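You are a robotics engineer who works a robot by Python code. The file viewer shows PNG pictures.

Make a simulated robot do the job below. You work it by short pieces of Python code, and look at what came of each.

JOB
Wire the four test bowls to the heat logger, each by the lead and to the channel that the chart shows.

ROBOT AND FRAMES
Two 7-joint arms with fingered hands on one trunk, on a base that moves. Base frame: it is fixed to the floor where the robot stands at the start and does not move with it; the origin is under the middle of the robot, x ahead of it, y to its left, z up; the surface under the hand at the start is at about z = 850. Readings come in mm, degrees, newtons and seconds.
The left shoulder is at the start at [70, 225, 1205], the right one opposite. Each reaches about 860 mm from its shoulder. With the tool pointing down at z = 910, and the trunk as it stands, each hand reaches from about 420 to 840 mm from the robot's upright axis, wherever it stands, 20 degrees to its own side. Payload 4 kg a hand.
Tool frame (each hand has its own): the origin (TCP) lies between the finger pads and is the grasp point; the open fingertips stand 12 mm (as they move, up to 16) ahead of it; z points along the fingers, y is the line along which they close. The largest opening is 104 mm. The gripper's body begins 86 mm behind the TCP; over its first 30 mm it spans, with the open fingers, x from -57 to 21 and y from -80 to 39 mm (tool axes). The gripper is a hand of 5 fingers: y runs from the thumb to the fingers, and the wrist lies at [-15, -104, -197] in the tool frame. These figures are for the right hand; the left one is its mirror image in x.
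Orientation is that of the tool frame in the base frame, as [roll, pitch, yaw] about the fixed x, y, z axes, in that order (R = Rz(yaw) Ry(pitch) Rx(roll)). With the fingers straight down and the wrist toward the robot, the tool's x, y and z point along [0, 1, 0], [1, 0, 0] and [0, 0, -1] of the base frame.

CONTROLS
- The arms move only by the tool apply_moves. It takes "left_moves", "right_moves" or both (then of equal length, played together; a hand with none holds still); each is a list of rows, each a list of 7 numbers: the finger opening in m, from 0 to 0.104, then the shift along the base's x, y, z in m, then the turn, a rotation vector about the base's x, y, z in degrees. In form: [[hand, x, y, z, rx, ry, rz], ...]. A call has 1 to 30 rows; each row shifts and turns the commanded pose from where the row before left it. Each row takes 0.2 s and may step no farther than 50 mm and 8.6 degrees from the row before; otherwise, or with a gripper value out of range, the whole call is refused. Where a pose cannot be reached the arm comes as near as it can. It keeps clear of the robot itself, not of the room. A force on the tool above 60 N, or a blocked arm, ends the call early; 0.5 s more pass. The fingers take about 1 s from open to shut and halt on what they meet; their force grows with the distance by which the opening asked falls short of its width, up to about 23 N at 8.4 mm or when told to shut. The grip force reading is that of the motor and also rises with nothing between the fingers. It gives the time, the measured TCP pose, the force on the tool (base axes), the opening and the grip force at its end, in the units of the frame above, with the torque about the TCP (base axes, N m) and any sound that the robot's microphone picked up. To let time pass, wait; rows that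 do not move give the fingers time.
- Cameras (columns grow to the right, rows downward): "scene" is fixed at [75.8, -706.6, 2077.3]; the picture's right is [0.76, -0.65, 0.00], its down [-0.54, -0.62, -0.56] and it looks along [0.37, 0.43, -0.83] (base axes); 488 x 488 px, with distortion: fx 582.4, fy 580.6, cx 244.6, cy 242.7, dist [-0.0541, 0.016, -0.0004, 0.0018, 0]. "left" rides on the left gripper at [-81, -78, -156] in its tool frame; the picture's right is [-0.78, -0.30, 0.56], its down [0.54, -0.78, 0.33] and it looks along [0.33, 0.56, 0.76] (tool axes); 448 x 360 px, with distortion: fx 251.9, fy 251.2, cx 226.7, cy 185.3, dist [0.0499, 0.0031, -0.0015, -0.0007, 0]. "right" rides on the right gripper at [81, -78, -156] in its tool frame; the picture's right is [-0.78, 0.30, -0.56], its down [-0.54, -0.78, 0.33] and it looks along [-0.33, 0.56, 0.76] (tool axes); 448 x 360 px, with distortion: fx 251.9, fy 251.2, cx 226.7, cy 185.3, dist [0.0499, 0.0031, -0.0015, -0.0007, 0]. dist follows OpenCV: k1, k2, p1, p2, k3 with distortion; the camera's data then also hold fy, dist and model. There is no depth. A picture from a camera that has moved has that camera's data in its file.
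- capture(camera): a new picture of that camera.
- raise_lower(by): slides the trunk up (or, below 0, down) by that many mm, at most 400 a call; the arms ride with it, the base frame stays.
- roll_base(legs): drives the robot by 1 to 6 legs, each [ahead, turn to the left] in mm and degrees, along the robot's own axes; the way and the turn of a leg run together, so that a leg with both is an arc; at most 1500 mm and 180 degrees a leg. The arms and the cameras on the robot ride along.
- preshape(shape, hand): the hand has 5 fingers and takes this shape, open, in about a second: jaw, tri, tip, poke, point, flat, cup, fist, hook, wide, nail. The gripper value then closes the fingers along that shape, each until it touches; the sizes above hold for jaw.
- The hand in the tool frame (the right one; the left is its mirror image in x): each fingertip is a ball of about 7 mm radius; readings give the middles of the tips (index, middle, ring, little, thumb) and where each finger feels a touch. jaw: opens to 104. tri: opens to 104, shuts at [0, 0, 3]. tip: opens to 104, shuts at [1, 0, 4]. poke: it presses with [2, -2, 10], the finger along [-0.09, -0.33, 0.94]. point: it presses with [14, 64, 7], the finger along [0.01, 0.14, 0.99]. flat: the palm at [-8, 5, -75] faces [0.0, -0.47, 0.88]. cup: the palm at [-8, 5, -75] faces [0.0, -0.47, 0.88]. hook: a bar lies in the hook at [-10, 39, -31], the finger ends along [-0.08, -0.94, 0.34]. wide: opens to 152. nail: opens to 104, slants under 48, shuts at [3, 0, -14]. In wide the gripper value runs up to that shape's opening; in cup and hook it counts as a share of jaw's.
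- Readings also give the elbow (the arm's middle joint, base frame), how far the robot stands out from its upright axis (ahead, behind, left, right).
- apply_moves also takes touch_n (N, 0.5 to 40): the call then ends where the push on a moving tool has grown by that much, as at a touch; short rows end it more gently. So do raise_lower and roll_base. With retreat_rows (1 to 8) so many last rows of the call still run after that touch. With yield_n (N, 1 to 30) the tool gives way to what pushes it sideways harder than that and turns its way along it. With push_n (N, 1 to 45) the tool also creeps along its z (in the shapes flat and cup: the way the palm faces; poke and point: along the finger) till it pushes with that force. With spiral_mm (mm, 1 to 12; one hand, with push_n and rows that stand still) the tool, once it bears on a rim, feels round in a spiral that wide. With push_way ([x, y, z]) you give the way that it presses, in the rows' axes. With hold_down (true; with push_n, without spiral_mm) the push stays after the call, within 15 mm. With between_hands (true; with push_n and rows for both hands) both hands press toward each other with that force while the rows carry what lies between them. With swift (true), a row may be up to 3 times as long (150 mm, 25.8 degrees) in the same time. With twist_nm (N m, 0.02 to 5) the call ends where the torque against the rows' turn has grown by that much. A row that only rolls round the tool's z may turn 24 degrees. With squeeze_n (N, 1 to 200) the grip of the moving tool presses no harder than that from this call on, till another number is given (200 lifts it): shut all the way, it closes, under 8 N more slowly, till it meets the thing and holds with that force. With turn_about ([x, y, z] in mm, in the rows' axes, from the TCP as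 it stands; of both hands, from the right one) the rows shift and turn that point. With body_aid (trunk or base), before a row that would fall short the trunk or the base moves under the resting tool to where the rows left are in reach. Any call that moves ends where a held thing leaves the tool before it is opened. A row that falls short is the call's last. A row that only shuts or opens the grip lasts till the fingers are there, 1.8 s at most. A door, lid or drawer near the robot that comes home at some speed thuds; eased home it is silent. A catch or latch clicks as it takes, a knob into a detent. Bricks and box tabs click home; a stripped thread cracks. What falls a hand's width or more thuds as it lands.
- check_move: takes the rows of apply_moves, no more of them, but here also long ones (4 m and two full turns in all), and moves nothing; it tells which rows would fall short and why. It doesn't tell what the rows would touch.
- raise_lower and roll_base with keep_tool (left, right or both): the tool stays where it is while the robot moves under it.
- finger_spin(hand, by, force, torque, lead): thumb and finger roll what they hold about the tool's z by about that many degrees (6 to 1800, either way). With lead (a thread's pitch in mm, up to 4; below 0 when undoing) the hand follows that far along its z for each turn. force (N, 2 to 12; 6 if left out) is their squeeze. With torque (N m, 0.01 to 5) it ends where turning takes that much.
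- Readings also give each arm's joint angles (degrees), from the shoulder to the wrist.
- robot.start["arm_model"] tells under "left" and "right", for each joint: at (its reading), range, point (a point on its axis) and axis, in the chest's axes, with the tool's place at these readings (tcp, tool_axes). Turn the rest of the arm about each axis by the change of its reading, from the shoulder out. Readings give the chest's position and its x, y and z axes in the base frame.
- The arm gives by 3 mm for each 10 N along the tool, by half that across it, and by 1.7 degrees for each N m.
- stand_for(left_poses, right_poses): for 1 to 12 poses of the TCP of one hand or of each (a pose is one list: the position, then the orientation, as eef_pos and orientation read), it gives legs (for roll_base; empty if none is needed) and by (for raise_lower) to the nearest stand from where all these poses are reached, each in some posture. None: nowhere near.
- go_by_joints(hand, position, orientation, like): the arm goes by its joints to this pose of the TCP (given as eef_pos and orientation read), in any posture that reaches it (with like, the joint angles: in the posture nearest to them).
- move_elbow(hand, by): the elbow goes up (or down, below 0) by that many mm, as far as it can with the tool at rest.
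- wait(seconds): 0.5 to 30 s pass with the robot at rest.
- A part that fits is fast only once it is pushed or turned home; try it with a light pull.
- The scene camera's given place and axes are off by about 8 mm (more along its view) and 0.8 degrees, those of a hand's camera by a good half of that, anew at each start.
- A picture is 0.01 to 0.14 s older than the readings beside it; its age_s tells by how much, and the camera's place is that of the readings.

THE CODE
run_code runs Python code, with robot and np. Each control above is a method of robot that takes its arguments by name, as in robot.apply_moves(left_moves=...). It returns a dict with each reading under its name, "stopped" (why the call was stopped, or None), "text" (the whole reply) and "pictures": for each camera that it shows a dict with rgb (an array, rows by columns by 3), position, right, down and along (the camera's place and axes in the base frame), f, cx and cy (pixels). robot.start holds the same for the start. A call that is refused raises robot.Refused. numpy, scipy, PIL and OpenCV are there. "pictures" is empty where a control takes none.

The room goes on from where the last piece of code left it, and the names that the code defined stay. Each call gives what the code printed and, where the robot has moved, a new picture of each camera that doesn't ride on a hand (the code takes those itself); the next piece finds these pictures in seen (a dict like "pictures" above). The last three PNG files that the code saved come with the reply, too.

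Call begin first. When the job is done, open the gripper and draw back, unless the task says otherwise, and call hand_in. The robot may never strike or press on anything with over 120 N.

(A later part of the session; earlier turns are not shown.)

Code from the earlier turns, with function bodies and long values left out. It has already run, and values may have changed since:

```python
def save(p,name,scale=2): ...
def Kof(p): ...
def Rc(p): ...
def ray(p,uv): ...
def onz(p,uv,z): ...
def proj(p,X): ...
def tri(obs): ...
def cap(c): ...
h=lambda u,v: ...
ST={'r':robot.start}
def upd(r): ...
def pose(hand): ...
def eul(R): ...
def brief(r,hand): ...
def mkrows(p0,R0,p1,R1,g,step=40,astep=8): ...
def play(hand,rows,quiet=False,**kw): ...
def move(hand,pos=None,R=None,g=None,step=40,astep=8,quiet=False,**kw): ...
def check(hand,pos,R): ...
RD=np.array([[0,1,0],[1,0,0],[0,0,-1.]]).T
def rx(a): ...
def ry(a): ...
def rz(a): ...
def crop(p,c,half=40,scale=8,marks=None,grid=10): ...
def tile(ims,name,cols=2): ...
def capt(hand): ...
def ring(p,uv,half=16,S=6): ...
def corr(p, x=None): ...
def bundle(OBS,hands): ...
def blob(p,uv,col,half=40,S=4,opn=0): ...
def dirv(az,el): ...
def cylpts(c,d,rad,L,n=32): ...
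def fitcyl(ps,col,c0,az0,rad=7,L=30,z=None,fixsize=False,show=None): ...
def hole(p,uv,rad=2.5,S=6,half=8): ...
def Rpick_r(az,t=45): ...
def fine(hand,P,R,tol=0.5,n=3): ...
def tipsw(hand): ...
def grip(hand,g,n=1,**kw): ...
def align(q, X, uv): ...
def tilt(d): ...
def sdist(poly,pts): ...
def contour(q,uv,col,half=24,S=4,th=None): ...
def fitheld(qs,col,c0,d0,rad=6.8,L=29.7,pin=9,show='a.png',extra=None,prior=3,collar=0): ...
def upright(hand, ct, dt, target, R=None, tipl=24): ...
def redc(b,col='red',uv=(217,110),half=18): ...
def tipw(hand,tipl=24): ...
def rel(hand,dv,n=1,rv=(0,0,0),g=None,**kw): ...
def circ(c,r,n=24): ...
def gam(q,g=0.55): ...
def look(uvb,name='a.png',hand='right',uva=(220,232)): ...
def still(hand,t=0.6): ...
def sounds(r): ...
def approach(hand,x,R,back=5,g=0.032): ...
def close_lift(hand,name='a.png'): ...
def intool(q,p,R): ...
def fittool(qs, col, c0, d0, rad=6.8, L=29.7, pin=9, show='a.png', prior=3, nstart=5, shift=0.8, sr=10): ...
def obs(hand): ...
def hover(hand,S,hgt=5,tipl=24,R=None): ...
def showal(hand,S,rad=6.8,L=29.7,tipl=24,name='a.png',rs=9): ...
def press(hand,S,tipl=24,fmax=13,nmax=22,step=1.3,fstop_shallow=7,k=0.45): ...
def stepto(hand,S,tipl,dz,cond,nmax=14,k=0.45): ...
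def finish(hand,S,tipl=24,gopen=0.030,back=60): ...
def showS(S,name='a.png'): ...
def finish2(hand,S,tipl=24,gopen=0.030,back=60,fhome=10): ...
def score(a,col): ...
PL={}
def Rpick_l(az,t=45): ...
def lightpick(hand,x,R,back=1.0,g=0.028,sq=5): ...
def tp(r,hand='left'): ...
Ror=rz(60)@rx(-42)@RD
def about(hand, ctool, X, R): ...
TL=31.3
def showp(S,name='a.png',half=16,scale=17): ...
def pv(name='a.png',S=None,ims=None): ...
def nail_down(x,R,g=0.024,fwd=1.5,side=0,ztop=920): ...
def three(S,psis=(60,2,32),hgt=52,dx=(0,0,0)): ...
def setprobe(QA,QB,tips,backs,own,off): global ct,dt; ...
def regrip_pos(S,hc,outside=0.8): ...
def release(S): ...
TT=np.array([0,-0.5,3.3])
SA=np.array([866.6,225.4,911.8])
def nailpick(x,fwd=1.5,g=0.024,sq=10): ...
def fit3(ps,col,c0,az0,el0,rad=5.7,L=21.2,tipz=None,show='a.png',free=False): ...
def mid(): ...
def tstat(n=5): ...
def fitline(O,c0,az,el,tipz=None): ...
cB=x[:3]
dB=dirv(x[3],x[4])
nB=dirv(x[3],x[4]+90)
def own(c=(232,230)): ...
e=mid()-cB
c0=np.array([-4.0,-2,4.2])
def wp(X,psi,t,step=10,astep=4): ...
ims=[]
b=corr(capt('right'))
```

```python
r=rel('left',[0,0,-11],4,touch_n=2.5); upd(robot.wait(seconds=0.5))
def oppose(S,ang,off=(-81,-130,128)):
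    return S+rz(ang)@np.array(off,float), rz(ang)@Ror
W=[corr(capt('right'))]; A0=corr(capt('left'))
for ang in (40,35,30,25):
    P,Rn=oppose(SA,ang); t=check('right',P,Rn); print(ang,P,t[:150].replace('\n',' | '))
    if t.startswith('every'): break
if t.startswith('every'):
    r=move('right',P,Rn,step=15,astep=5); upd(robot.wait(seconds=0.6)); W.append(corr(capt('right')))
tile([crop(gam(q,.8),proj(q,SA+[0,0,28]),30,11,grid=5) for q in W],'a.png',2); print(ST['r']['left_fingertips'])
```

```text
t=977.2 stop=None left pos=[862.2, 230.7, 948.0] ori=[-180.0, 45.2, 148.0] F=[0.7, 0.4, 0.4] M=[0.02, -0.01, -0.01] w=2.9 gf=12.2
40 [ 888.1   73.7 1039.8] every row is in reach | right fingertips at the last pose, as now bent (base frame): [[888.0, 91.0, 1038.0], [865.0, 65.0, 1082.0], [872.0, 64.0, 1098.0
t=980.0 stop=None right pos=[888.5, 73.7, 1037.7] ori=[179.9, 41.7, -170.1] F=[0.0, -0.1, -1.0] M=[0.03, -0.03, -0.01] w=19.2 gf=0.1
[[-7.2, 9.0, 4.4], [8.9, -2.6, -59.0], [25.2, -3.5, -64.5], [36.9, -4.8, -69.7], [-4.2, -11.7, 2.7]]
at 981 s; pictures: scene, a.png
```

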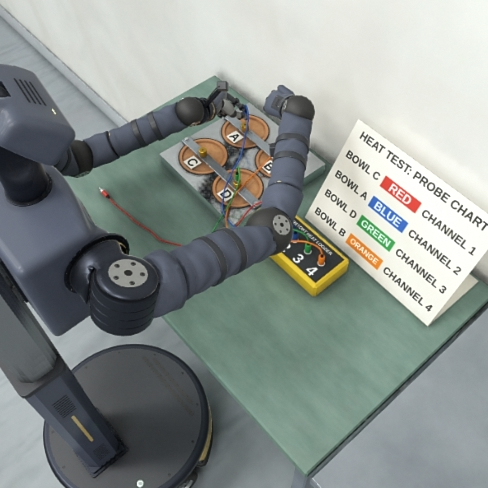

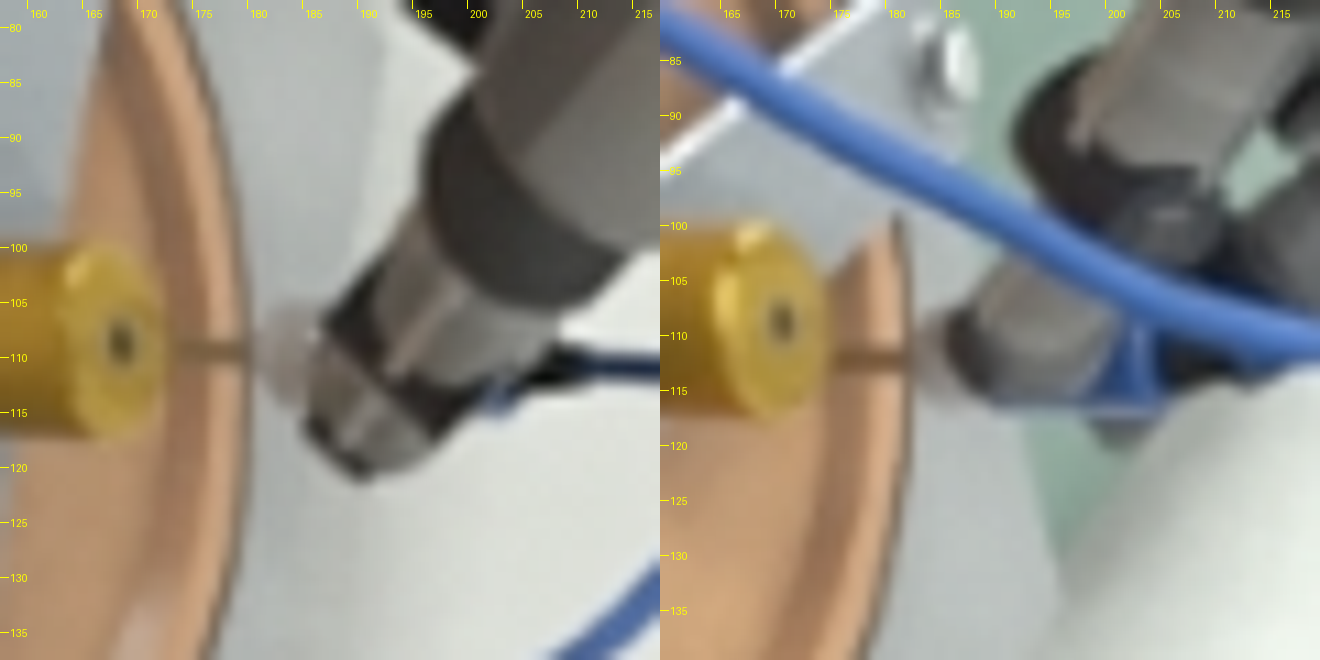

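```python
holes=[hole(W[0],(168.6,108.9)),hole(W[1],(170.8,108.8))]; print(holes,[proj(q,SA) for q in W])
off=[proj(q,SA)-h for q,h in zip(W,holes)]
tT=tri([(q,np.array(uv)+o) for q,uv,o in zip(W,[(173.4,109.5),(175.4,112.2)],off)]); print('tip-S',tT[0]-SA,tT[1])
cT=tri([(q,np.array(uv)+o) for q,uv,o in zip(W,[(180.3,109.7),(182.5,112.4)],off)]); print('collar-S',cT[0]-SA,cT[1])
bT=tri([(q,np.array(uv)+o) for q,uv,o in zip(W,[(211.2,110.8),(214.5,112.4)],off)]); print('relief-S',bT[0]-SA,bT[1])
p,R=pose('left'); print('tips',tipsw('left')[[0,4]]-SA)
for q in W: print([np.round(proj(q,tT[0]+[0,0,h])-(proj(q,SA)-hole(q,proj(q,SA),3.5)),1).tolist() for h in (0,10,31,42,54)])
# own camera: back face / relief end
print(proj(A0,[bT[0],tT[0]+[0,0,42],tT[0]+[0,0,54]]))
tile([crop(gam(A0,.7),(236,226),25,12,marks=proj(A0,[bT[0],tT[0]+[0,0,42],tT[0]+[0,0,21]]),grid=5)],'a.png')
```

```text
[array([168.6, 108.8]), array([170.6, 108.8])] [array([168.7, 107.6]), array([170.7, 109.9])]
tip-S [5.3 1.6 4. ] [array([ 0.3, -0.1]), array([-0.3, -0.1])]
collar-S [ 5.3  1.6 14.3] [array([ 0.4, -0.1]), array([-0.5, -0.1])]
relief-S [ 3.8  0.3 58.9] [array([ 1.1, -0.1]), array([-1.1, -0.2])]
tips [[ 7.7  8.7 38.6]
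 [-6.1 -7.1 37.7]]
[[173.7, 109.4], [180.5, 109.6], [195.3, 109.9], [203.3, 110.0], [212.3, 110.2]]
[[175.1, 112.1], [181.9, 112.3], [196.5, 112.6], [204.5, 112.7], [213.3, 112.9]]
[[242.4 215.1]
 [238.8 221.6]
 [242.1 213.4]]
at 981 s; pictures: a.png
```

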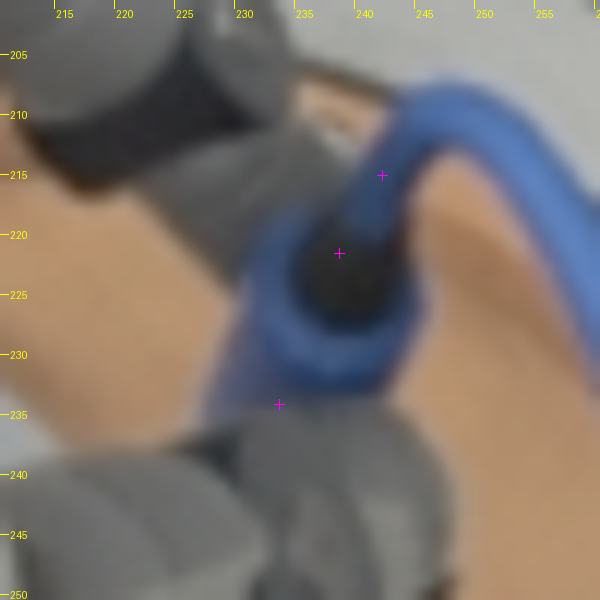

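```python
p,R=pose('left'); dt=R.T@np.array([0.02,0.015,-1.]); dt/=np.linalg.norm(dt); ct=R.T@(tT[0]-p)-dt*TL; print(ct,dt)
def two(S,angs,name='a.png',half=13,scale=24):
    W=[]
    for ang in angs:
        P,Rn=oppose(S,ang)
        if np.linalg.norm(P-pose('right')[0])>6: move('right',P,Rn,step=20,astep=6,quiet=True)
        upd(robot.wait(seconds=0.6)); W.append(corr(capt('right')))
    ims=[]
    for q in W:
        h=hole(q,proj(q,S),3.0); o=h-proj(q,S)
        ims.append(crop(gam(q,.8),h+[4,0],half,scale,grid=2,marks=[h]+[proj(q,S+[0,0,k])+o for k in (16,22)]))
        print('hole',h,'off',o)
    tile(ims,name,len(ims)); print('model tip-S',tipw('left',TL)-S); return W
r=rel('left',SA+[0,0,4.5]-tipw('left',TL),3,touch_n=2); upd(robot.wait(seconds=0.5))
W=two(SA,(40,0))
```

```text
[-5.9  1.   7.8] [0.7 0.  0.7]
t=981.5 stop=None left pos=[857.7, 228.7, 949.6] ori=[-179.9, 45.1, 148.1] F=[0.0, 0.5, -0.8] M=[-0.04, -0.03, 0.01] w=2.9 gf=12.6
hole [170.8 108.8] off [-0.1 -1. ]
hole [168.1 110.4] off [-0.2 -0.5]
model tip-S [ 0.6 -0.5  5.2]
at 985 s; pictures: scene, a.png
```

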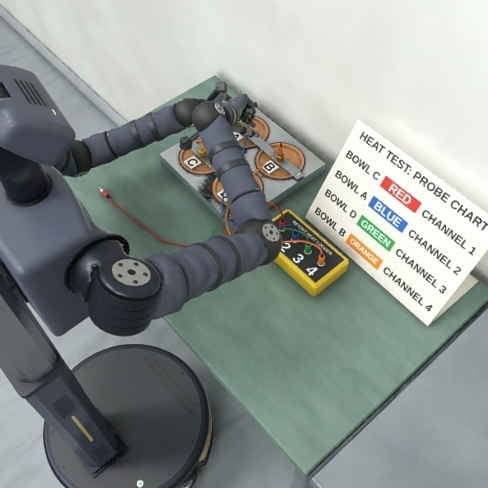

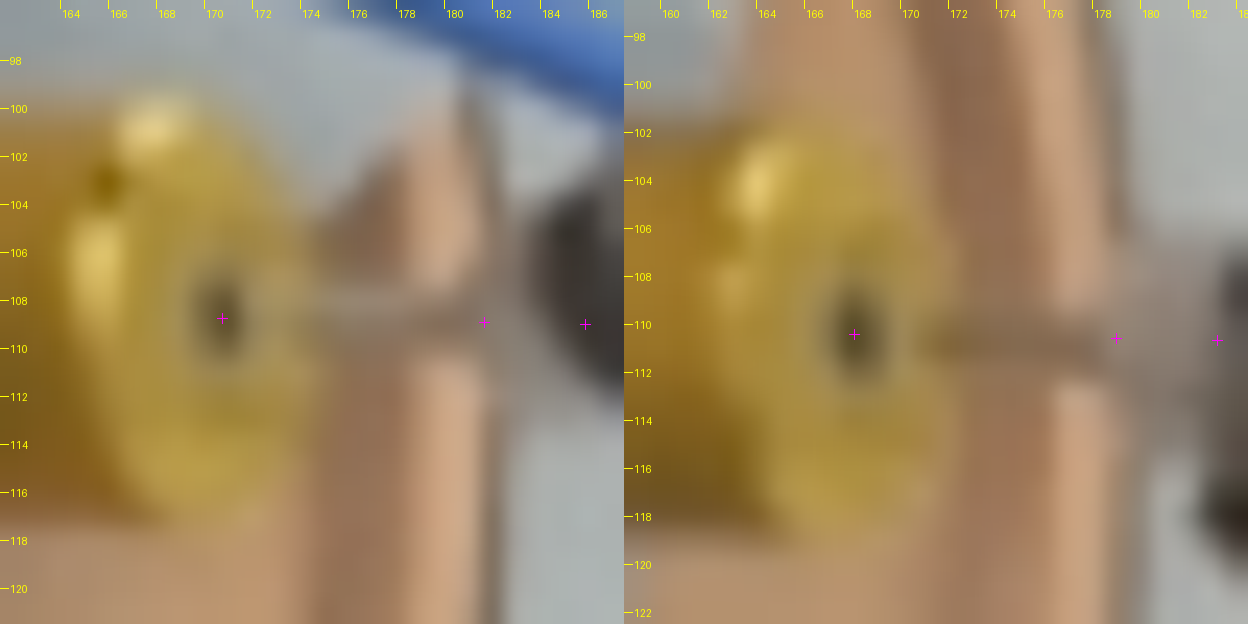

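```python
r=rel('left',[0,0.55,-1.5],1,quiet=True); upd(robot.wait(seconds=0.5)); print(tipw('left',TL)-SA)
sn=press('left',SA,TL,fmax=3.5,nmax=8,step=1.2,fstop_shallow=2.5)
a,b=showp(SA)
```

```text
[ 1.  -0.   3.6]
0 tip [ 0.4 -0.5  2.8] F [ 0.1 -0.3  0.5] w 2.9 gf 11.8 []
1 tip [ 1.1 -0.3  3. ] F [-1.   0.2  0.3] w 2.9 gf 12.4 []
2 tip [ 0.3 -0.3  0.7] F [ 0.   0.1 -0.4] w 2.9 gf 12.3 []
3 tip [ 0.6 -0.4 -0.4] F [-1.1  0.   0. ] w 2.9 gf 12.1 []
4 tip [-0.1  0.1 -2.5] F [ 0.1 -0.5  1.5] w 2.9 gf 11.5 []
5 tip [-0.4  0.1 -1.7] F [-0.7 -0.6  0.9] w 2.9 gf 12.4 []
6 tip [ 0.2 -0.1 -3.9] F [ 0.1 -0.5  2.1] w 3.1 gf 12.0 []
7 tip [ 0.1  0.  -4.4] F [ 0.3 -0.5  3.6] w 3.1 gf 11.9 []
tip-S [ 0.1  0.  -4.4]
at 994 s; pictures: scene, a.png
```

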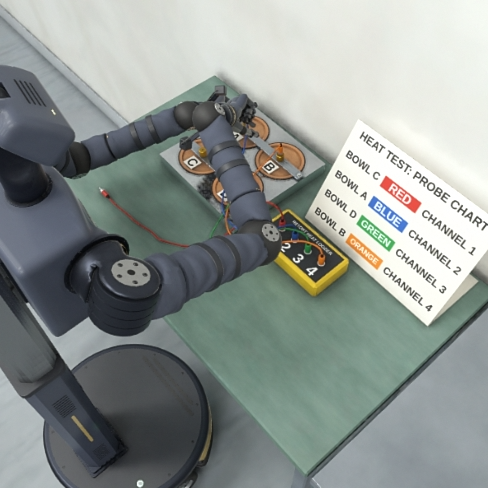

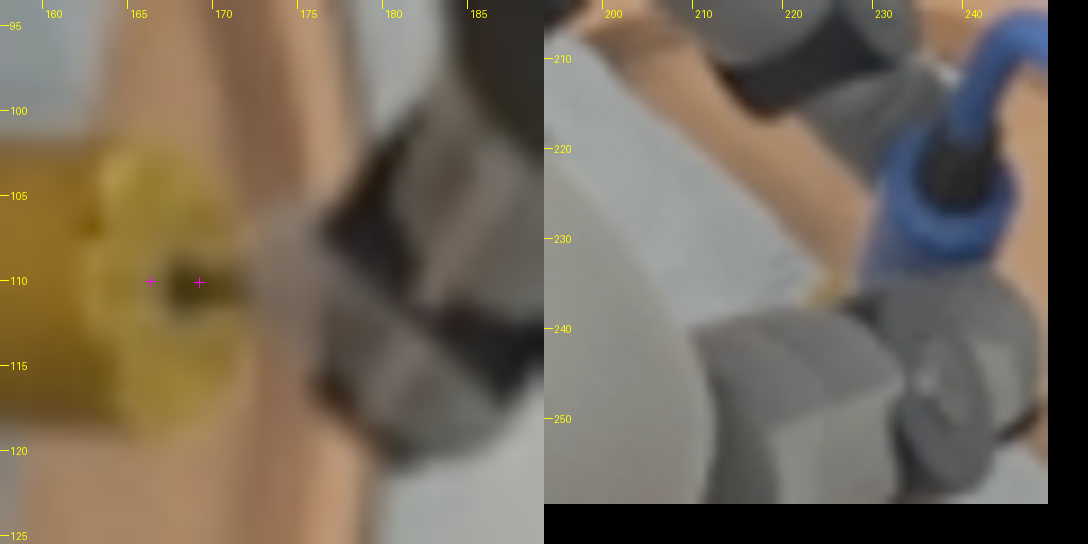

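```python
sn=press('left',SA,TL,fmax=6,nmax=6,step=1.2,k=0.3); tp(ST['r'])
a,b=showp(SA)
```

```text
0 tip [-0.   0.5 -5.1] F [0.  0.2 4.3] w 3.1 gf 12.3 []
1 tip [ 0.8  0.6 -7.2] F [0.6 0.8 2.8] w 3.1 gf 11.5 []
2 tip [ 0.  -0.1 -6.7] F [ 0.9 -0.1  4.2] w 3.1 gf 11.6 []
3 tip [-0.2 -0.4 -7. ] F [1.7 0.7 5.3] w 3.2 gf 12.1 []
4 tip [ 1.  -0.2 -7.5] F [0.8 0.8 5.4] w 3.2 gf 12.5 []
5 tip [ -0.4  -0.  -10.3] F [0.3 0.8 5. ] w 2.4 gf 12.0 []
[-8.4, 8.6, 5.3] [-6.3, -12.5, 3.5] [[-8.2, 4.0, 4.8], None, None, None, [-6.2, -7.0, 3.7]]
tip-S [ -0.4  -0.  -10.3]
at 1000 s; pictures: scene, a.png
```

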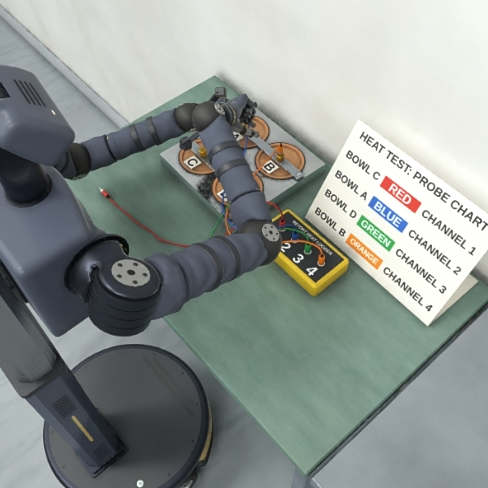

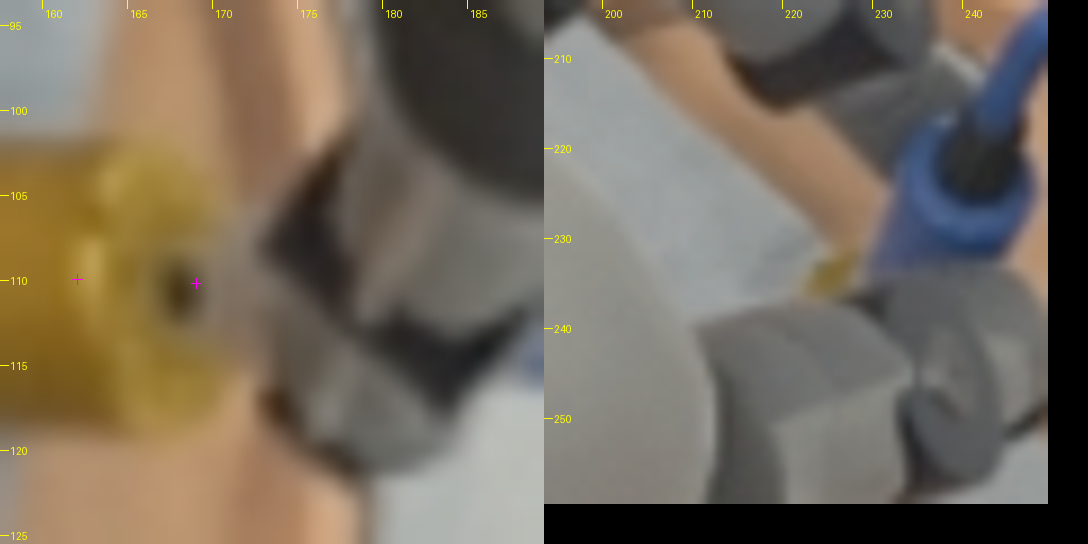

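```python
r=grip('left',0.0,2,squeeze_n=15); tp(r)
sn=press('left',SA,TL,fmax=12.5,nmax=9,step=1.2,k=0.3); tp(ST['r'])
a,b=showp(SA)
```

```text
t=1000.9 stop=None left pos=[858.9, 230.8, 935.1] ori=[179.8, 45.3, 148.0] F=[1.4, 1.0, 5.1] M=[0.03, -0.11, 0.01] w=4.0 gf=15.1
[-3.3, 8.0, 4.5] [-7.4, -11.7, 2.3] [[-3.4, 4.3, 4.7], None, None, None, [-5.8, -7.6, 2.9]]
0 tip [ 2.   1.5 -9.1] F [2.8 1.1 7.5] w 3.3 gf 15.4 []
1 tip [ 2.1  1.  -7.2] F [3.  0.7 8.9] w 4.1 gf 15.0 []
2 tip [ 2.9 -0.1 -8.7] F [ 1.8 -0.4 10.8] w 4.1 gf 14.7 []
3 tip [ 2.9  0.1 -8.9] F [ 1.8  0.4 10.9] w 4.1 gf 14.9 []
4 tip [ 2.6 -0.  -9.6] F [ 1.5 -0.4 12.2] w 3.6 gf 15.1 []
5 tip [  3.5  -0.2 -12.4] F [ 1.3 -0.8 10. ] w 3.7 gf 15.6 ['heard: snap']
[-2.0, 7.9, 3.6] [-1.1, -12.2, 3.3] [[-2.0, 3.8, 3.6], None, None, None, [-0.9, -7.6, 4.4]]
tip-S [  3.5  -0.2 -12.4]
at 1007 s; pictures: scene, a.png
```

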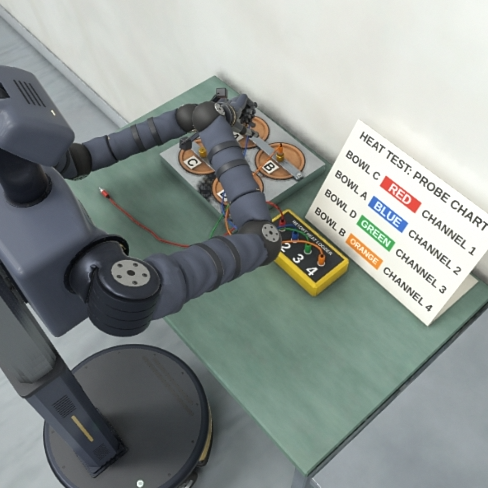

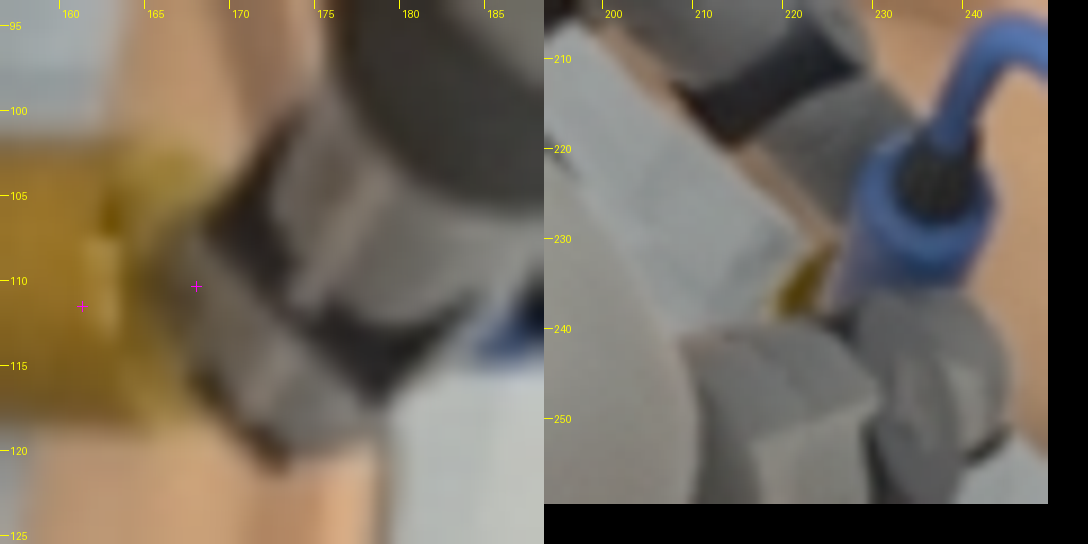

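```python
stepto('left',SA,TL,-1.0,lambda f:f>11,3,k=0.2)
F,ss=stepto('left',SA,TL,1.3,lambda f:f<-2.5,12,k=0.2); a,b=showp(SA,'b.png')
stepto('left',SA,TL,-1.2,lambda f:f>1.5,7,k=0.2)
r=grip('left',0.016,2,quiet=True); s=sounds(r); r=grip('left',0.03,2,quiet=True); s+=sounds(r)
p,R=pose('left'); r=rel('left',-R[:,2]*20,3,quiet=True); s+=sounds(r)
r=rel('left',-R[:,2]*40+[0,0,15],4); print(s+sounds(r))
b=corr(capt('right')); a=corr(capt('left'))
tile([crop(gam(q,.8),proj(q,SA+[0,0,20]),36,8) for q in (b,a)],'c.png')
```

```text
n 2 tip [  3.4  -0.6 -12.7] F [ 2.7 -0.6 11.4] []
n 10 tip [  5.1  -0.2 -10.7] F [-1.  -1.3 -5.7] []
tip-S [  5.1  -0.2 -10.7]
n 4 tip [  3.2  -0.3 -11.6] F [-1.   0.3  3.9] []
t=1027.0 stop=None left pos=[823.2, 251.3, 986.9] ori=[-179.7, 45.0, 148.2] F=[0.6, -0.2, -0.3] M=[0.04, 0.01, 0.03] w=27.3 gf=0.1
[]
at 1027 s; pictures: scene, b.png, c.png
```

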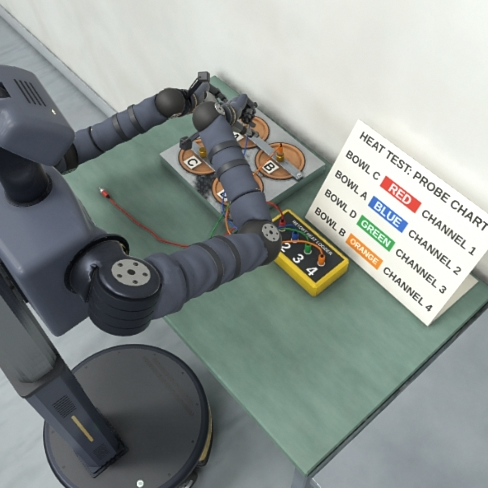

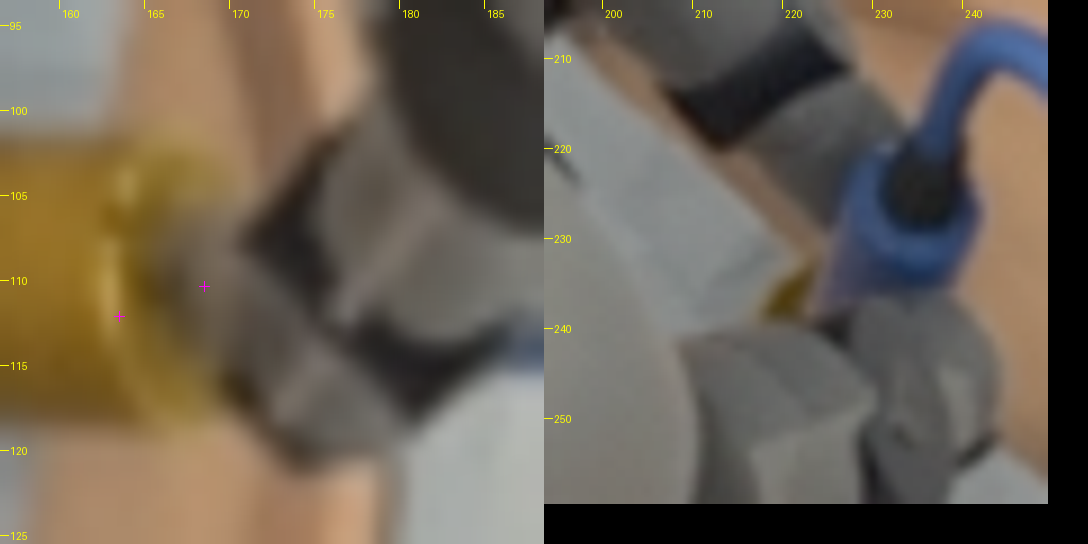

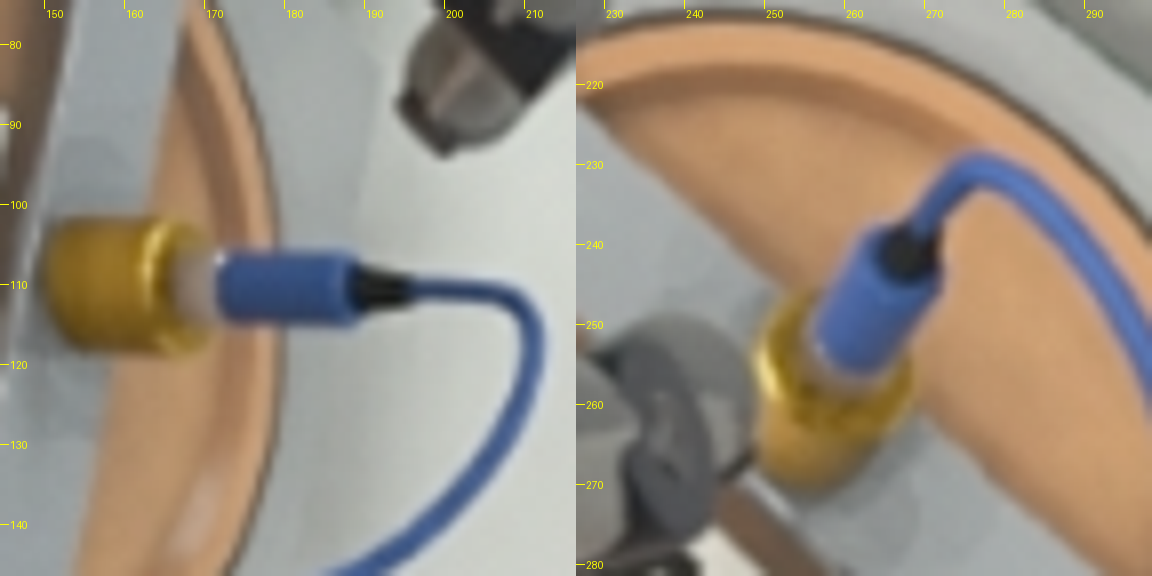

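```python
r=move('right',[720,0,1090],Ror,step=25,astep=5,quiet=True); r=move('right',[660,-120,1100],Ror,step=25,astep=5)
r=move('left',[760,300,1020],Rpick_l(120,-25),step=25,astep=6,quiet=True)
r=move('left',[560,345,1000],RD,step=25,astep=6,quiet=True); upd(robot.wait(seconds=0.5)); v0=capt('left'); save(gam(v0,.8),'b.png',2)
V=[]
for P,Rn in [([540,345,950],RD),([520,360,940],rz(-25)@RD),([470,345,920],RD),([455,350,915],Rpick_l(100,-25))]:
    t=check('left',P,Rn)
    if not t.startswith('every'): print(P,t[:200]); continue
    move('left',P,Rn,step=20,astep=6,quiet=True); upd(robot.wait(seconds=0.5)); V.append(capt('left'))
print(PL['red']); xr=fitcyl(V,'red',np.array([438.5,322.7,855.3]),91,rad=5.7,L=21.2,z=855.3,fixsize=True,show='a.png')
```

```text
t=1030.4 stop=None right pos=[660.3, -121.6, 1103.2] ori=[-179.8, 42.4, 150.2] F=[-0.2, 0.9, -0.2] M=[0.0, -0.01, 0.0] w=19.2 gf=0.1
[438.5 322.7 855.3  91.2   5.7  21.2]
red [440.3 323.8 855.3  90.9   5.7  21.2] n 3 rms [0.6, 0.7, 1.4]
at 1042 s; pictures: scene, b.png, a.png
```

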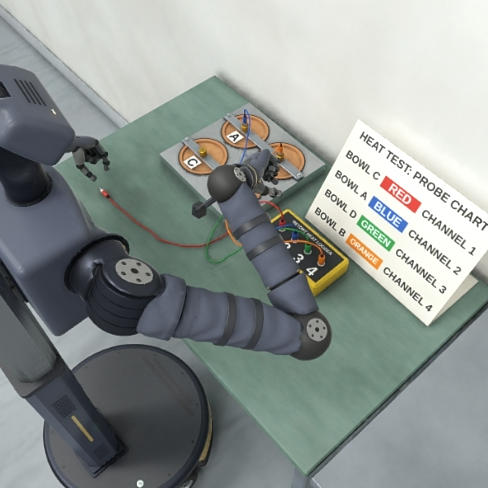

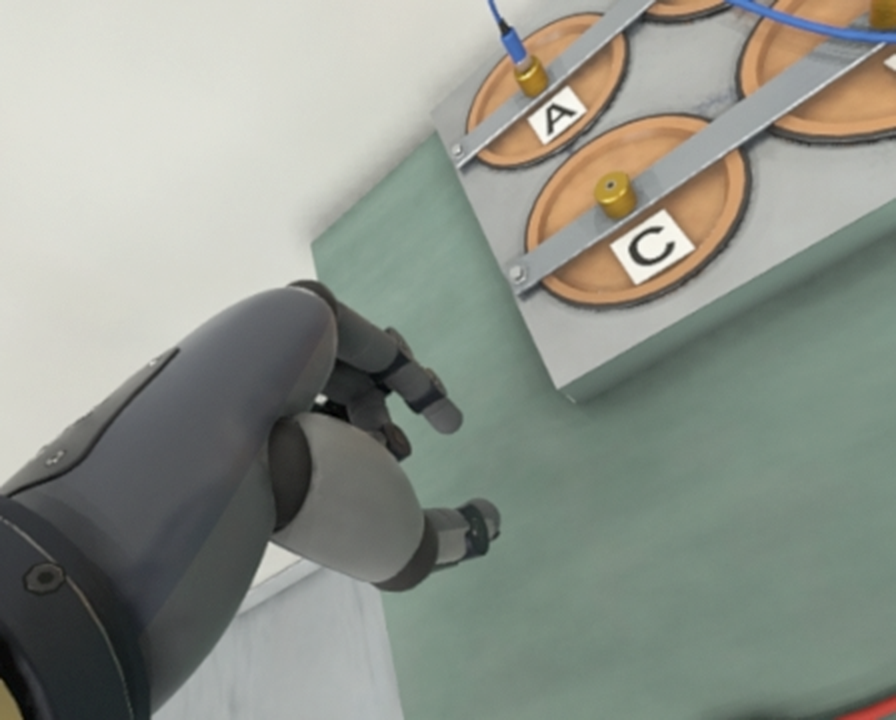

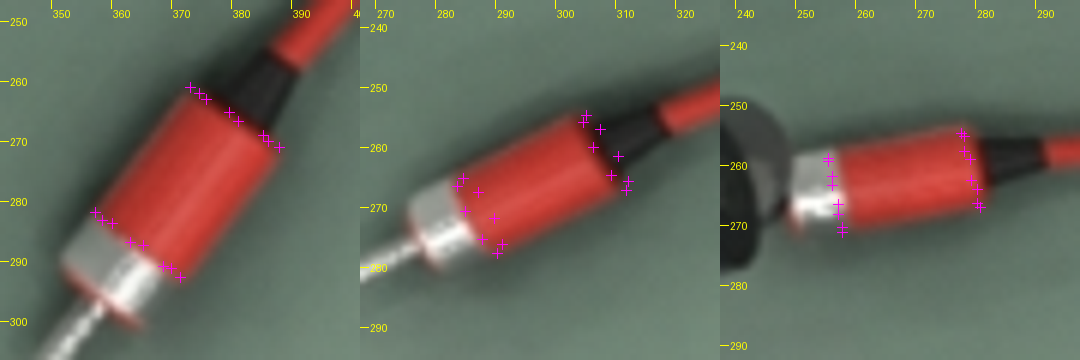

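```python
Rg=Rpick_l(xr[3],0); cR=xr[:3].copy(); T=cR-Rg@TT
print(check('left',T+[0,0,3],Rg)[:120])
r=move('left',T+[0,0,35],Rg,g=0.028,step=15,astep=6,quiet=True); upd(robot.wait(seconds=0.5))
e=cR-mid(); r=rel('left',[e[0],e[1],e[2]+11],4,touch_n=3,quiet=True); upd(robot.wait(seconds=0.5)); print(mid()-cR)
ims=[own((235,232))]
e=cR-mid(); r=rel('left',[e[0],e[1],e[2]-0.5],8,touch_n=2.0); tp(r); still('left',0.5); print(mid()-cR,tipsw('left')[[0,4]])
ims.append(own((235,232))); tile(ims,'a.png')
```

```text
every row is in reach
left fingertips at the last pose, as now bent (base frame): [[463.0, 323.0, 858.0], [438.0, 331.0,
[-1.3 -1.6 12.4]
t=1048.4 stop=stopped in row 7 (left hand): the force on the tool changed by as much as was asked; the commanded pose now lies on the row's line, as far along as the tool got left pos=[440.3, 322.9, 864.0] ori=[179.8, 0.6, 90.6] F=[-0.2, 0.0, 0.8] M=[-0.01, 0.05, -0.01] w=26.7 gf=0.0
[-0.4, 20.7, 4.4] [-0.6, -22.2, 2.9] [None, None, None, None, [-3.1, -25.8, 12.9]]
t=1048.9 stop=None left pos=[440.5, 322.9, 863.9] ori=[179.8, 0.6, 90.6] F=[-0.9, 0.4, 0.3] M=[-0.01, 0.01, 0.0] w=28.6 gf=0.1
[ 0.1 -1.2  5.8] [[461.2 322.7 859.6]
 [419.5 322.6 862.6]]
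at 1049 s; pictures: scene, a.png
```

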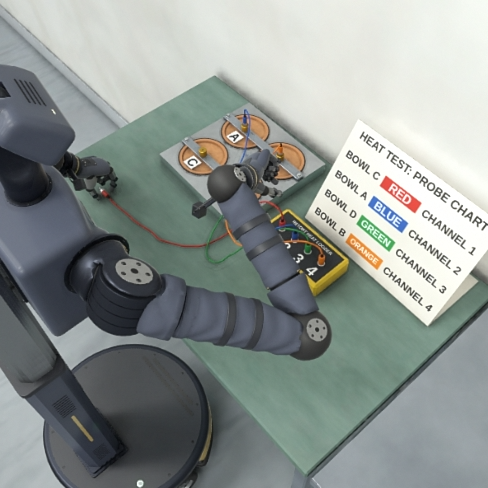

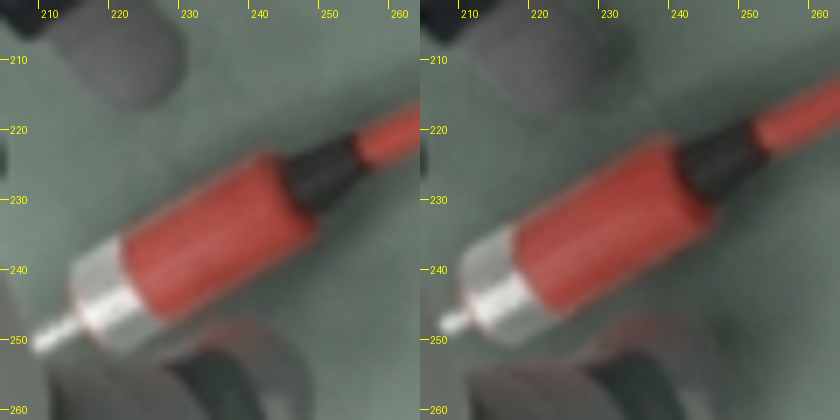

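```python
r=rel('left',[0,0,22],3,quiet=True)
r=upd(robot.preshape(shape='nail',hand='left')); r=grip('left',0.023,3,quiet=True); tp(r)
e=cR+[0,0.5,0]-mid(); r=rel('left',[e[0],e[1],e[2]+12],5,touch_n=3,quiet=True); upd(robot.wait(seconds=0.5)); print(mid()-cR)
e=cR+[0,0.5,0]-mid(); r=rel('left',[e[0],e[1],e[2]-1.5],9,touch_n=2.5); tp(r); F=still('left',0.5); print(mid()-cR,tipsw('left')[[0,4]])
ims=[own((225,226))]; tile(ims,'a.png')
```

```text
[-2.4, 19.4, -14.6] [-1.8, -18.6, -15.2] None
[ 0.5 -0.  11.6]
t=1057.6 stop=stopped in row 9 (left hand): the force on the tool changed by as much as was asked; the commanded pose now lies on the row's line, as far along as the tool got left pos=[440.0, 327.8, 843.8] ori=[179.7, 0.6, 90.6] F=[0.6, -0.4, 1.9] M=[0.0, -0.01, 0.01] w=22.6 gf=0.1
[-3.1, 19.9, -13.4] [-1.8, -18.6, -15.2] [[-6.4, 14.2, -7.5], None, None, None, None]
t=1058.1 stop=None left pos=[439.8, 327.7, 843.8] ori=[179.8, 0.6, 90.6] F=[0.1, 0.5, 2.2] M=[-0.01, -0.01, 0.01] w=22.6 gf=0.1
[0.1 1.6 2.8] [[459.7 324.9 857.3]
 [421.2 325.9 859. ]]
at 1058 s; pictures: scene, a.png
```

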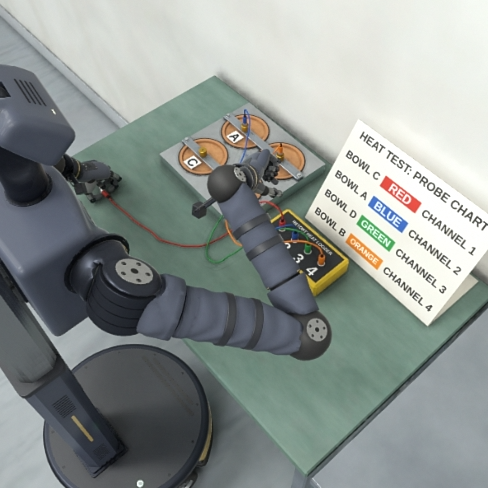

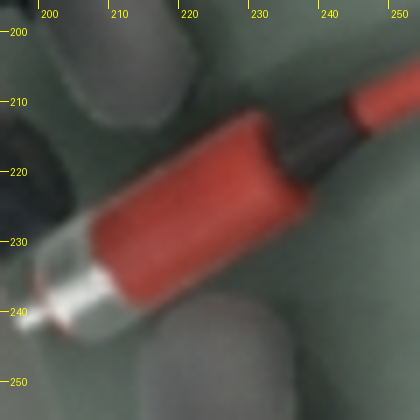

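```python
r=grip('left',0.0,3,squeeze_n=5,push_n=3); tp(r); ims=[own((225,226))]
r=rel('left',[0,0,16],2); tp(r); ims.append(own((225,226)))
r=grip('left',0.0,2,squeeze_n=6.5,quiet=True); tstat(3); ims.append(own((225,226))); tile(ims,'a.png',3)
a=corr(v0); print([np.round(onz(a,uv,885),1).tolist() for uv in [(278.5,194.5),(258,150),(217,57),(447,100)]])
```

```text
t=1060.2 stop=None left pos=[439.1, 327.4, 842.8] ori=[179.7, 0.6, 90.6] F=[-0.1, -0.5, 3.3] M=[0.0, -0.02, 0.0] w=7.9 gf=4.9
[-3.9, 9.0, -14.7] [-3.1, -13.1, -15.0] [[-5.1, 7.7, -11.9], None, None, None, [-2.5, -6.9, -14.0]]
t=1061.1 stop=None left pos=[440.1, 328.5, 857.7] ori=[179.8, 0.6, 90.6] F=[0.8, 0.1, 0.4] M=[0.01, 0.02, 0.0] w=8.0 gf=4.6
[-4.0, 10.3, -14.1] [-3.1, -13.1, -15.0] [[-4.1, 4.9, -13.6], None, None, None, [-2.6, -7.1, -15.0]]
tips [[-3.7999999999999994, 9.3, -14.4], [-3.1, -13.1, -15.0]] touch-tip: n [-0.6  0.2] d [-0.2 -0.1] y [-5.2  5.9] gf 5.8 w 7.0
[[627.0, 320.8, 885.0], [704.4, 318.5, 885.0], [950.8, 308.9, 885.0], [621.4, 137.0, 885.0]]
at 1063 s; pictures: scene, a.png
```

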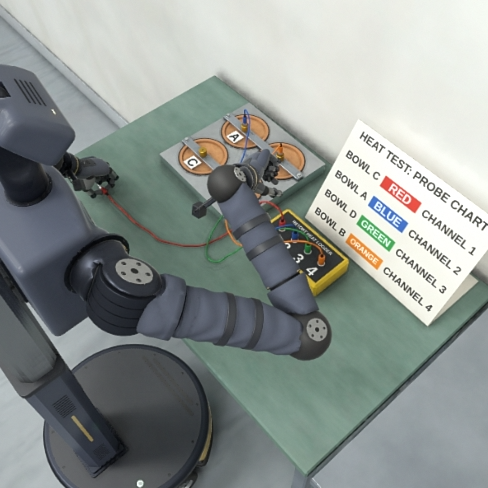

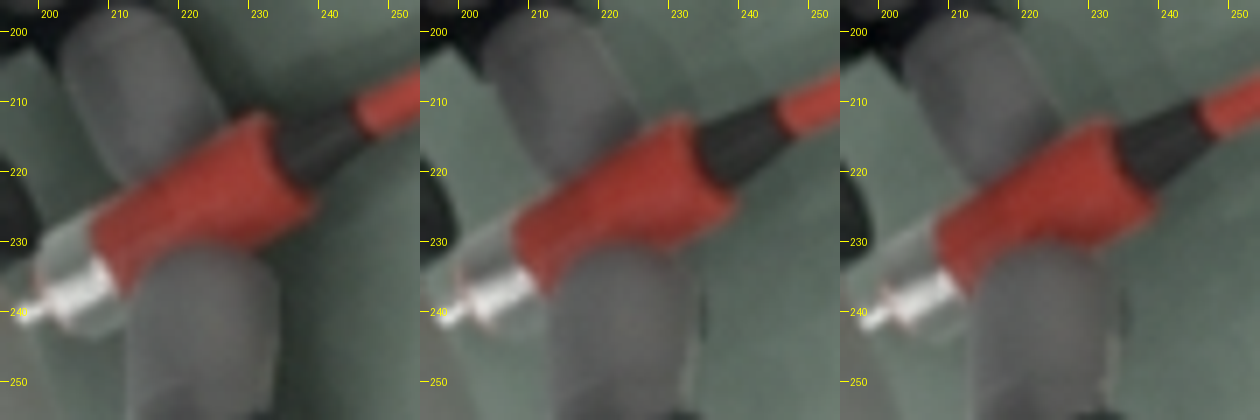

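```python
cb=np.array([-3.4,-1.9,-14.7])
for X,az,t in [([470,340,930],90,0),([580,350,955],88,-10),([668,346,935],85,-25)]:
    Rn=Rpick_l(az,t); P=about('left',cb,X,Rn); tx=check('left',P,Rn)
    if not tx.startswith('every'): print(tx[:300]); break
    r=move('left',P,Rn,step=10,astep=3); tp(r)
    if r['stopped']: break
save(gam(capt('left'),.8),'a.png',2); save(cap('scene'),'b.png',2)
```

```text
t=1065.1 stop=None left pos=[471.5, 342.6, 915.3] ori=[179.9, -0.2, 90.2] F=[-0.1, -0.2, 0.6] M=[0.02, -0.01, -0.01] w=6.9 gf=6.4
[-3.8, 9.3, -14.4] [-3.1, -13.1, -15.0] [[-3.6, 4.1, -12.6], None, None, None, [-2.7, -7.0, -15.6]]
t=1068.7 stop=None left pos=[581.3, 352.3, 938.7] ori=[-179.9, 9.9, 88.1] F=[0.3, -0.5, -0.1] M=[0.01, 0.04, -0.01] w=6.9 gf=6.0
[-3.8, 9.3, -14.4] [-3.1, -13.1, -15.0] [[-4.2, 4.8, -13.4], None, None, None, [-2.9, -7.2, -14.1]]
t=1071.6 stop=None left pos=[669.9, 340.4, 922.2] ori=[179.9, 25.3, 84.6] F=[0.2, -0.1, 1.0] M=[0.05, -0.03, 0.0] w=7.0 gf=6.0
[-3.8, 9.3, -14.4] [-1.9, -13.0, -14.9] [[-2.8, 3.7, -13.3], None, None, None, [-1.8, -7.1, -14.2]]
at 1072 s; pictures: scene, a.png, b.png
```

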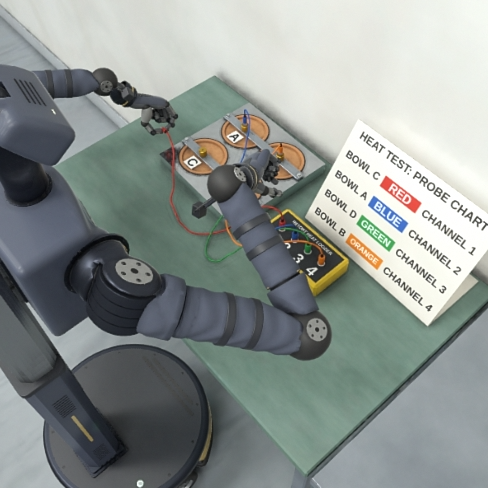

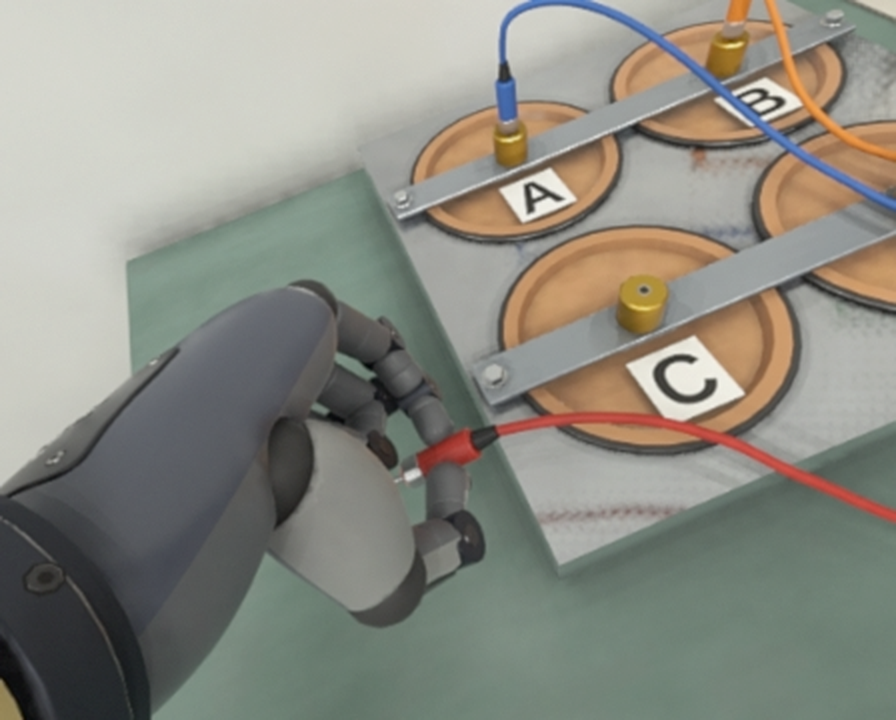

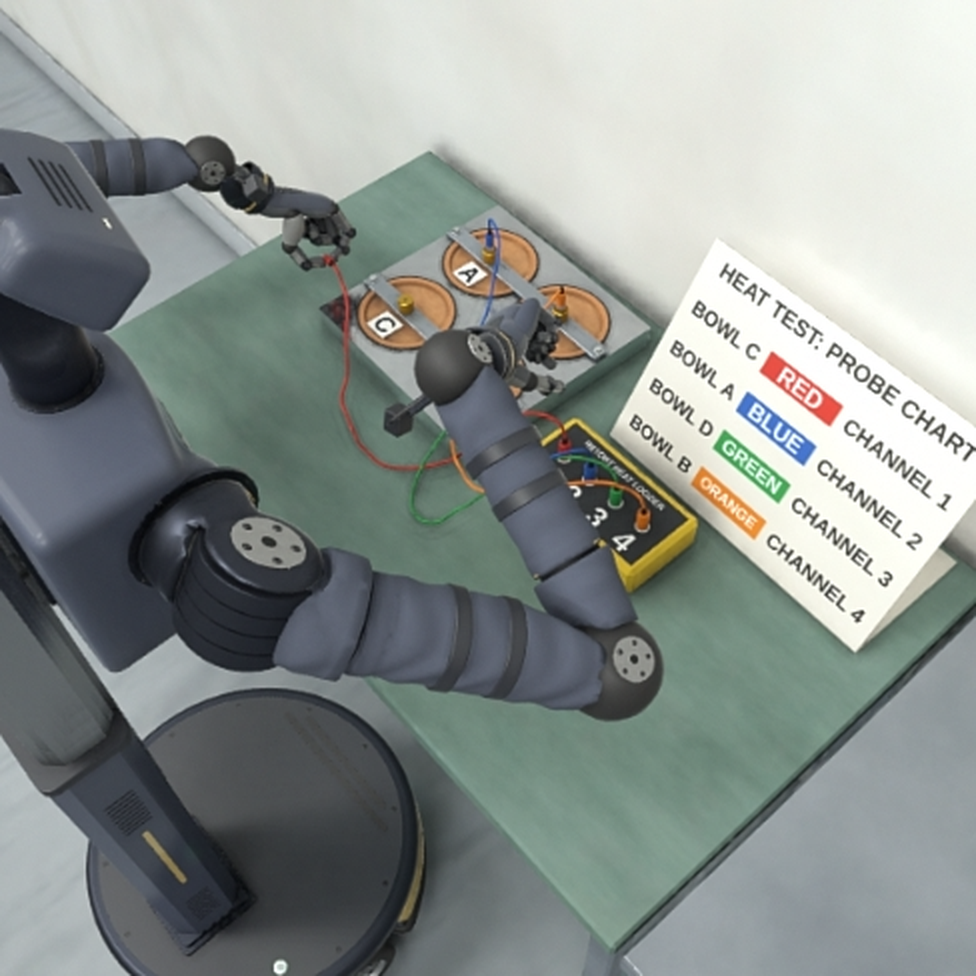

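```python
print(ST['r']['left_fingertips'])
Rn=Rpick_l(83,-33)
r=move('left',about('left',cb,[670,343.5,900],Rn),Rn,step=6,astep=3,quiet=True); ims=[crop(gam(capt('left'),.7),(250,220),70,3)]
r=move('left',about('left',cb,[670,343.5,876],Rn),Rn,step=4,touch_n=2.5); tp(r); ims.append(crop(gam(capt('left'),.7),(250,220),70,3))
if not r['stopped']:
    e=np.array([670,343.5,867.0])-mid(); r=rel('left',e,6,touch_n=1.8); tp(r); still('left',0.5); print(mid()); ims.append(crop(gam(capt('left'),.7),(250,220),70,3))
tile(ims,'a.png',3)
```

```text
[[-3.8, 9.3, -14.4], [8.4, -2.3, -59.4], [25.3, -3.9, -64.9], [37.2, -6.1, -70.2], [-1.9, -13.0, -14.9]]
t=1075.3 stop=None left pos=[673.3, 337.7, 861.6] ori=[-180.0, 33.3, 83.1] F=[0.2, -0.9, 0.2] M=[-0.03, -0.04, -0.01] w=7.0 gf=6.8
[-3.8, 9.3, -14.4] [-1.9, -13.0, -14.9] [[-3.1, 4.2, -12.9], None, None, None, [-1.5, -7.3, -14.5]]
t=1077.1 stop=stopped in row 6 (left hand): the force on the tool changed by as much as was asked; the commanded pose now lies on the row's line, as far along as the tool got left pos=[671.0, 338.1, 855.6] ori=[179.9, 33.2, 83.1] F=[-0.6, -1.2, 1.4] M=[0.05, -0.01, 0.01] w=5.7 gf=6.9
[-2.6, 9.4, -13.5] [-3.6, -12.7, -15.2] [[-3.8, 4.6, -11.6], None, None, None, [-2.8, -7.0, -14.5]]
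t=1077.9 stop=None left pos=[671.0, 338.1, 855.5] ori=[179.9, 33.2, 83.1] F=[-0.1, -0.7, 0.7] M=[0.02, 0.02, 0.0] w=5.6 gf=6.5
[669.4 342.9 868.8]
at 1078 s; pictures: scene, a.png
```

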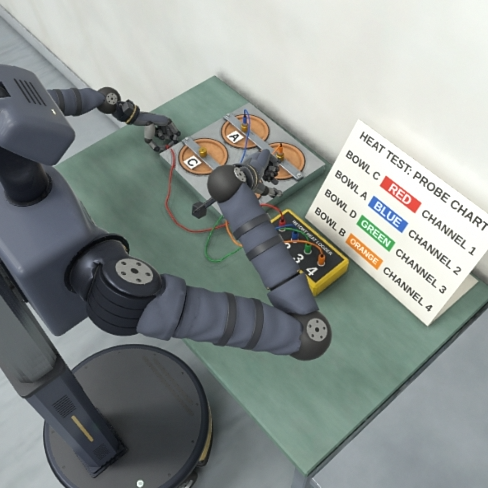

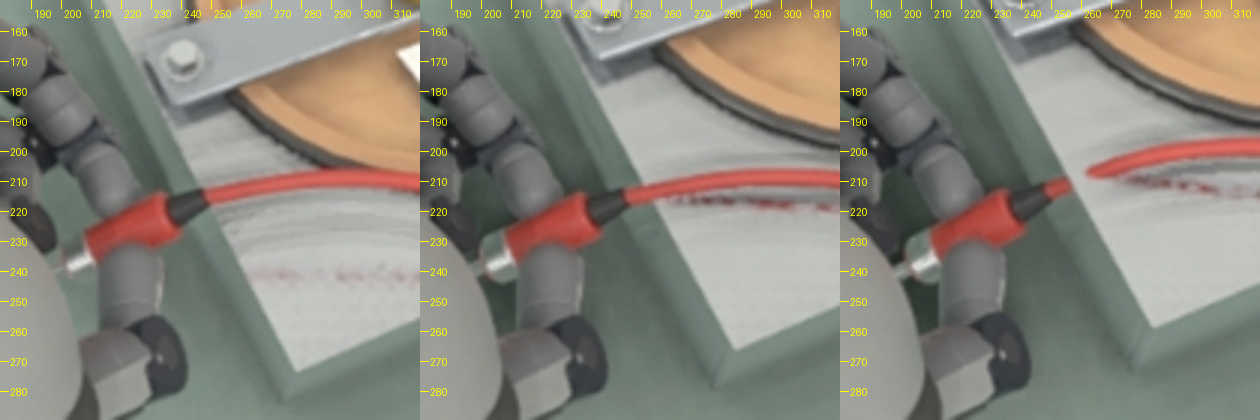

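```python
cB=mid(); dB=dirv(83,-34)
r=grip('left',0.013,2,quiet=True); s=sounds(r); r=grip('left',0.03,3,quiet=True); print(s+sounds(r)); ims=[own((225,226))]
p,R=pose('left'); r=rel('left',-R[:,2]*55,6,quiet=True)
r=upd(robot.preshape(shape='tip',hand='left')); r=grip('left',0.046,2,quiet=True)
V=[]
for az,t,off in [(83,-45,[0,30,22]),(110,-25,[0,18,35]),(60,-15,[3,12,35]),(83,8,[0,0,30])]:
    Rn=Rpick_l(az,t); P=cB+off; tx=check('left',P,Rn)
    if not tx.startswith('every'): print(az,t,tx[:200]); continue
    r=move('left',P,Rn,step=12,astep=6,quiet=True); upd(robot.wait(seconds=0.5)); V.append(capt('left'))
Q=[corr(v) for v in V]
tile([crop(gam(q,.7),proj(q,cB+dB*4),34,8,marks=proj(q,[cB+dB*31.3,cB-dB*22.7])) for q in Q],'a.png',2); tile(ims,'b.png')
```

```text
[]
at 1093 s; pictures: scene, a.png, b.png
```

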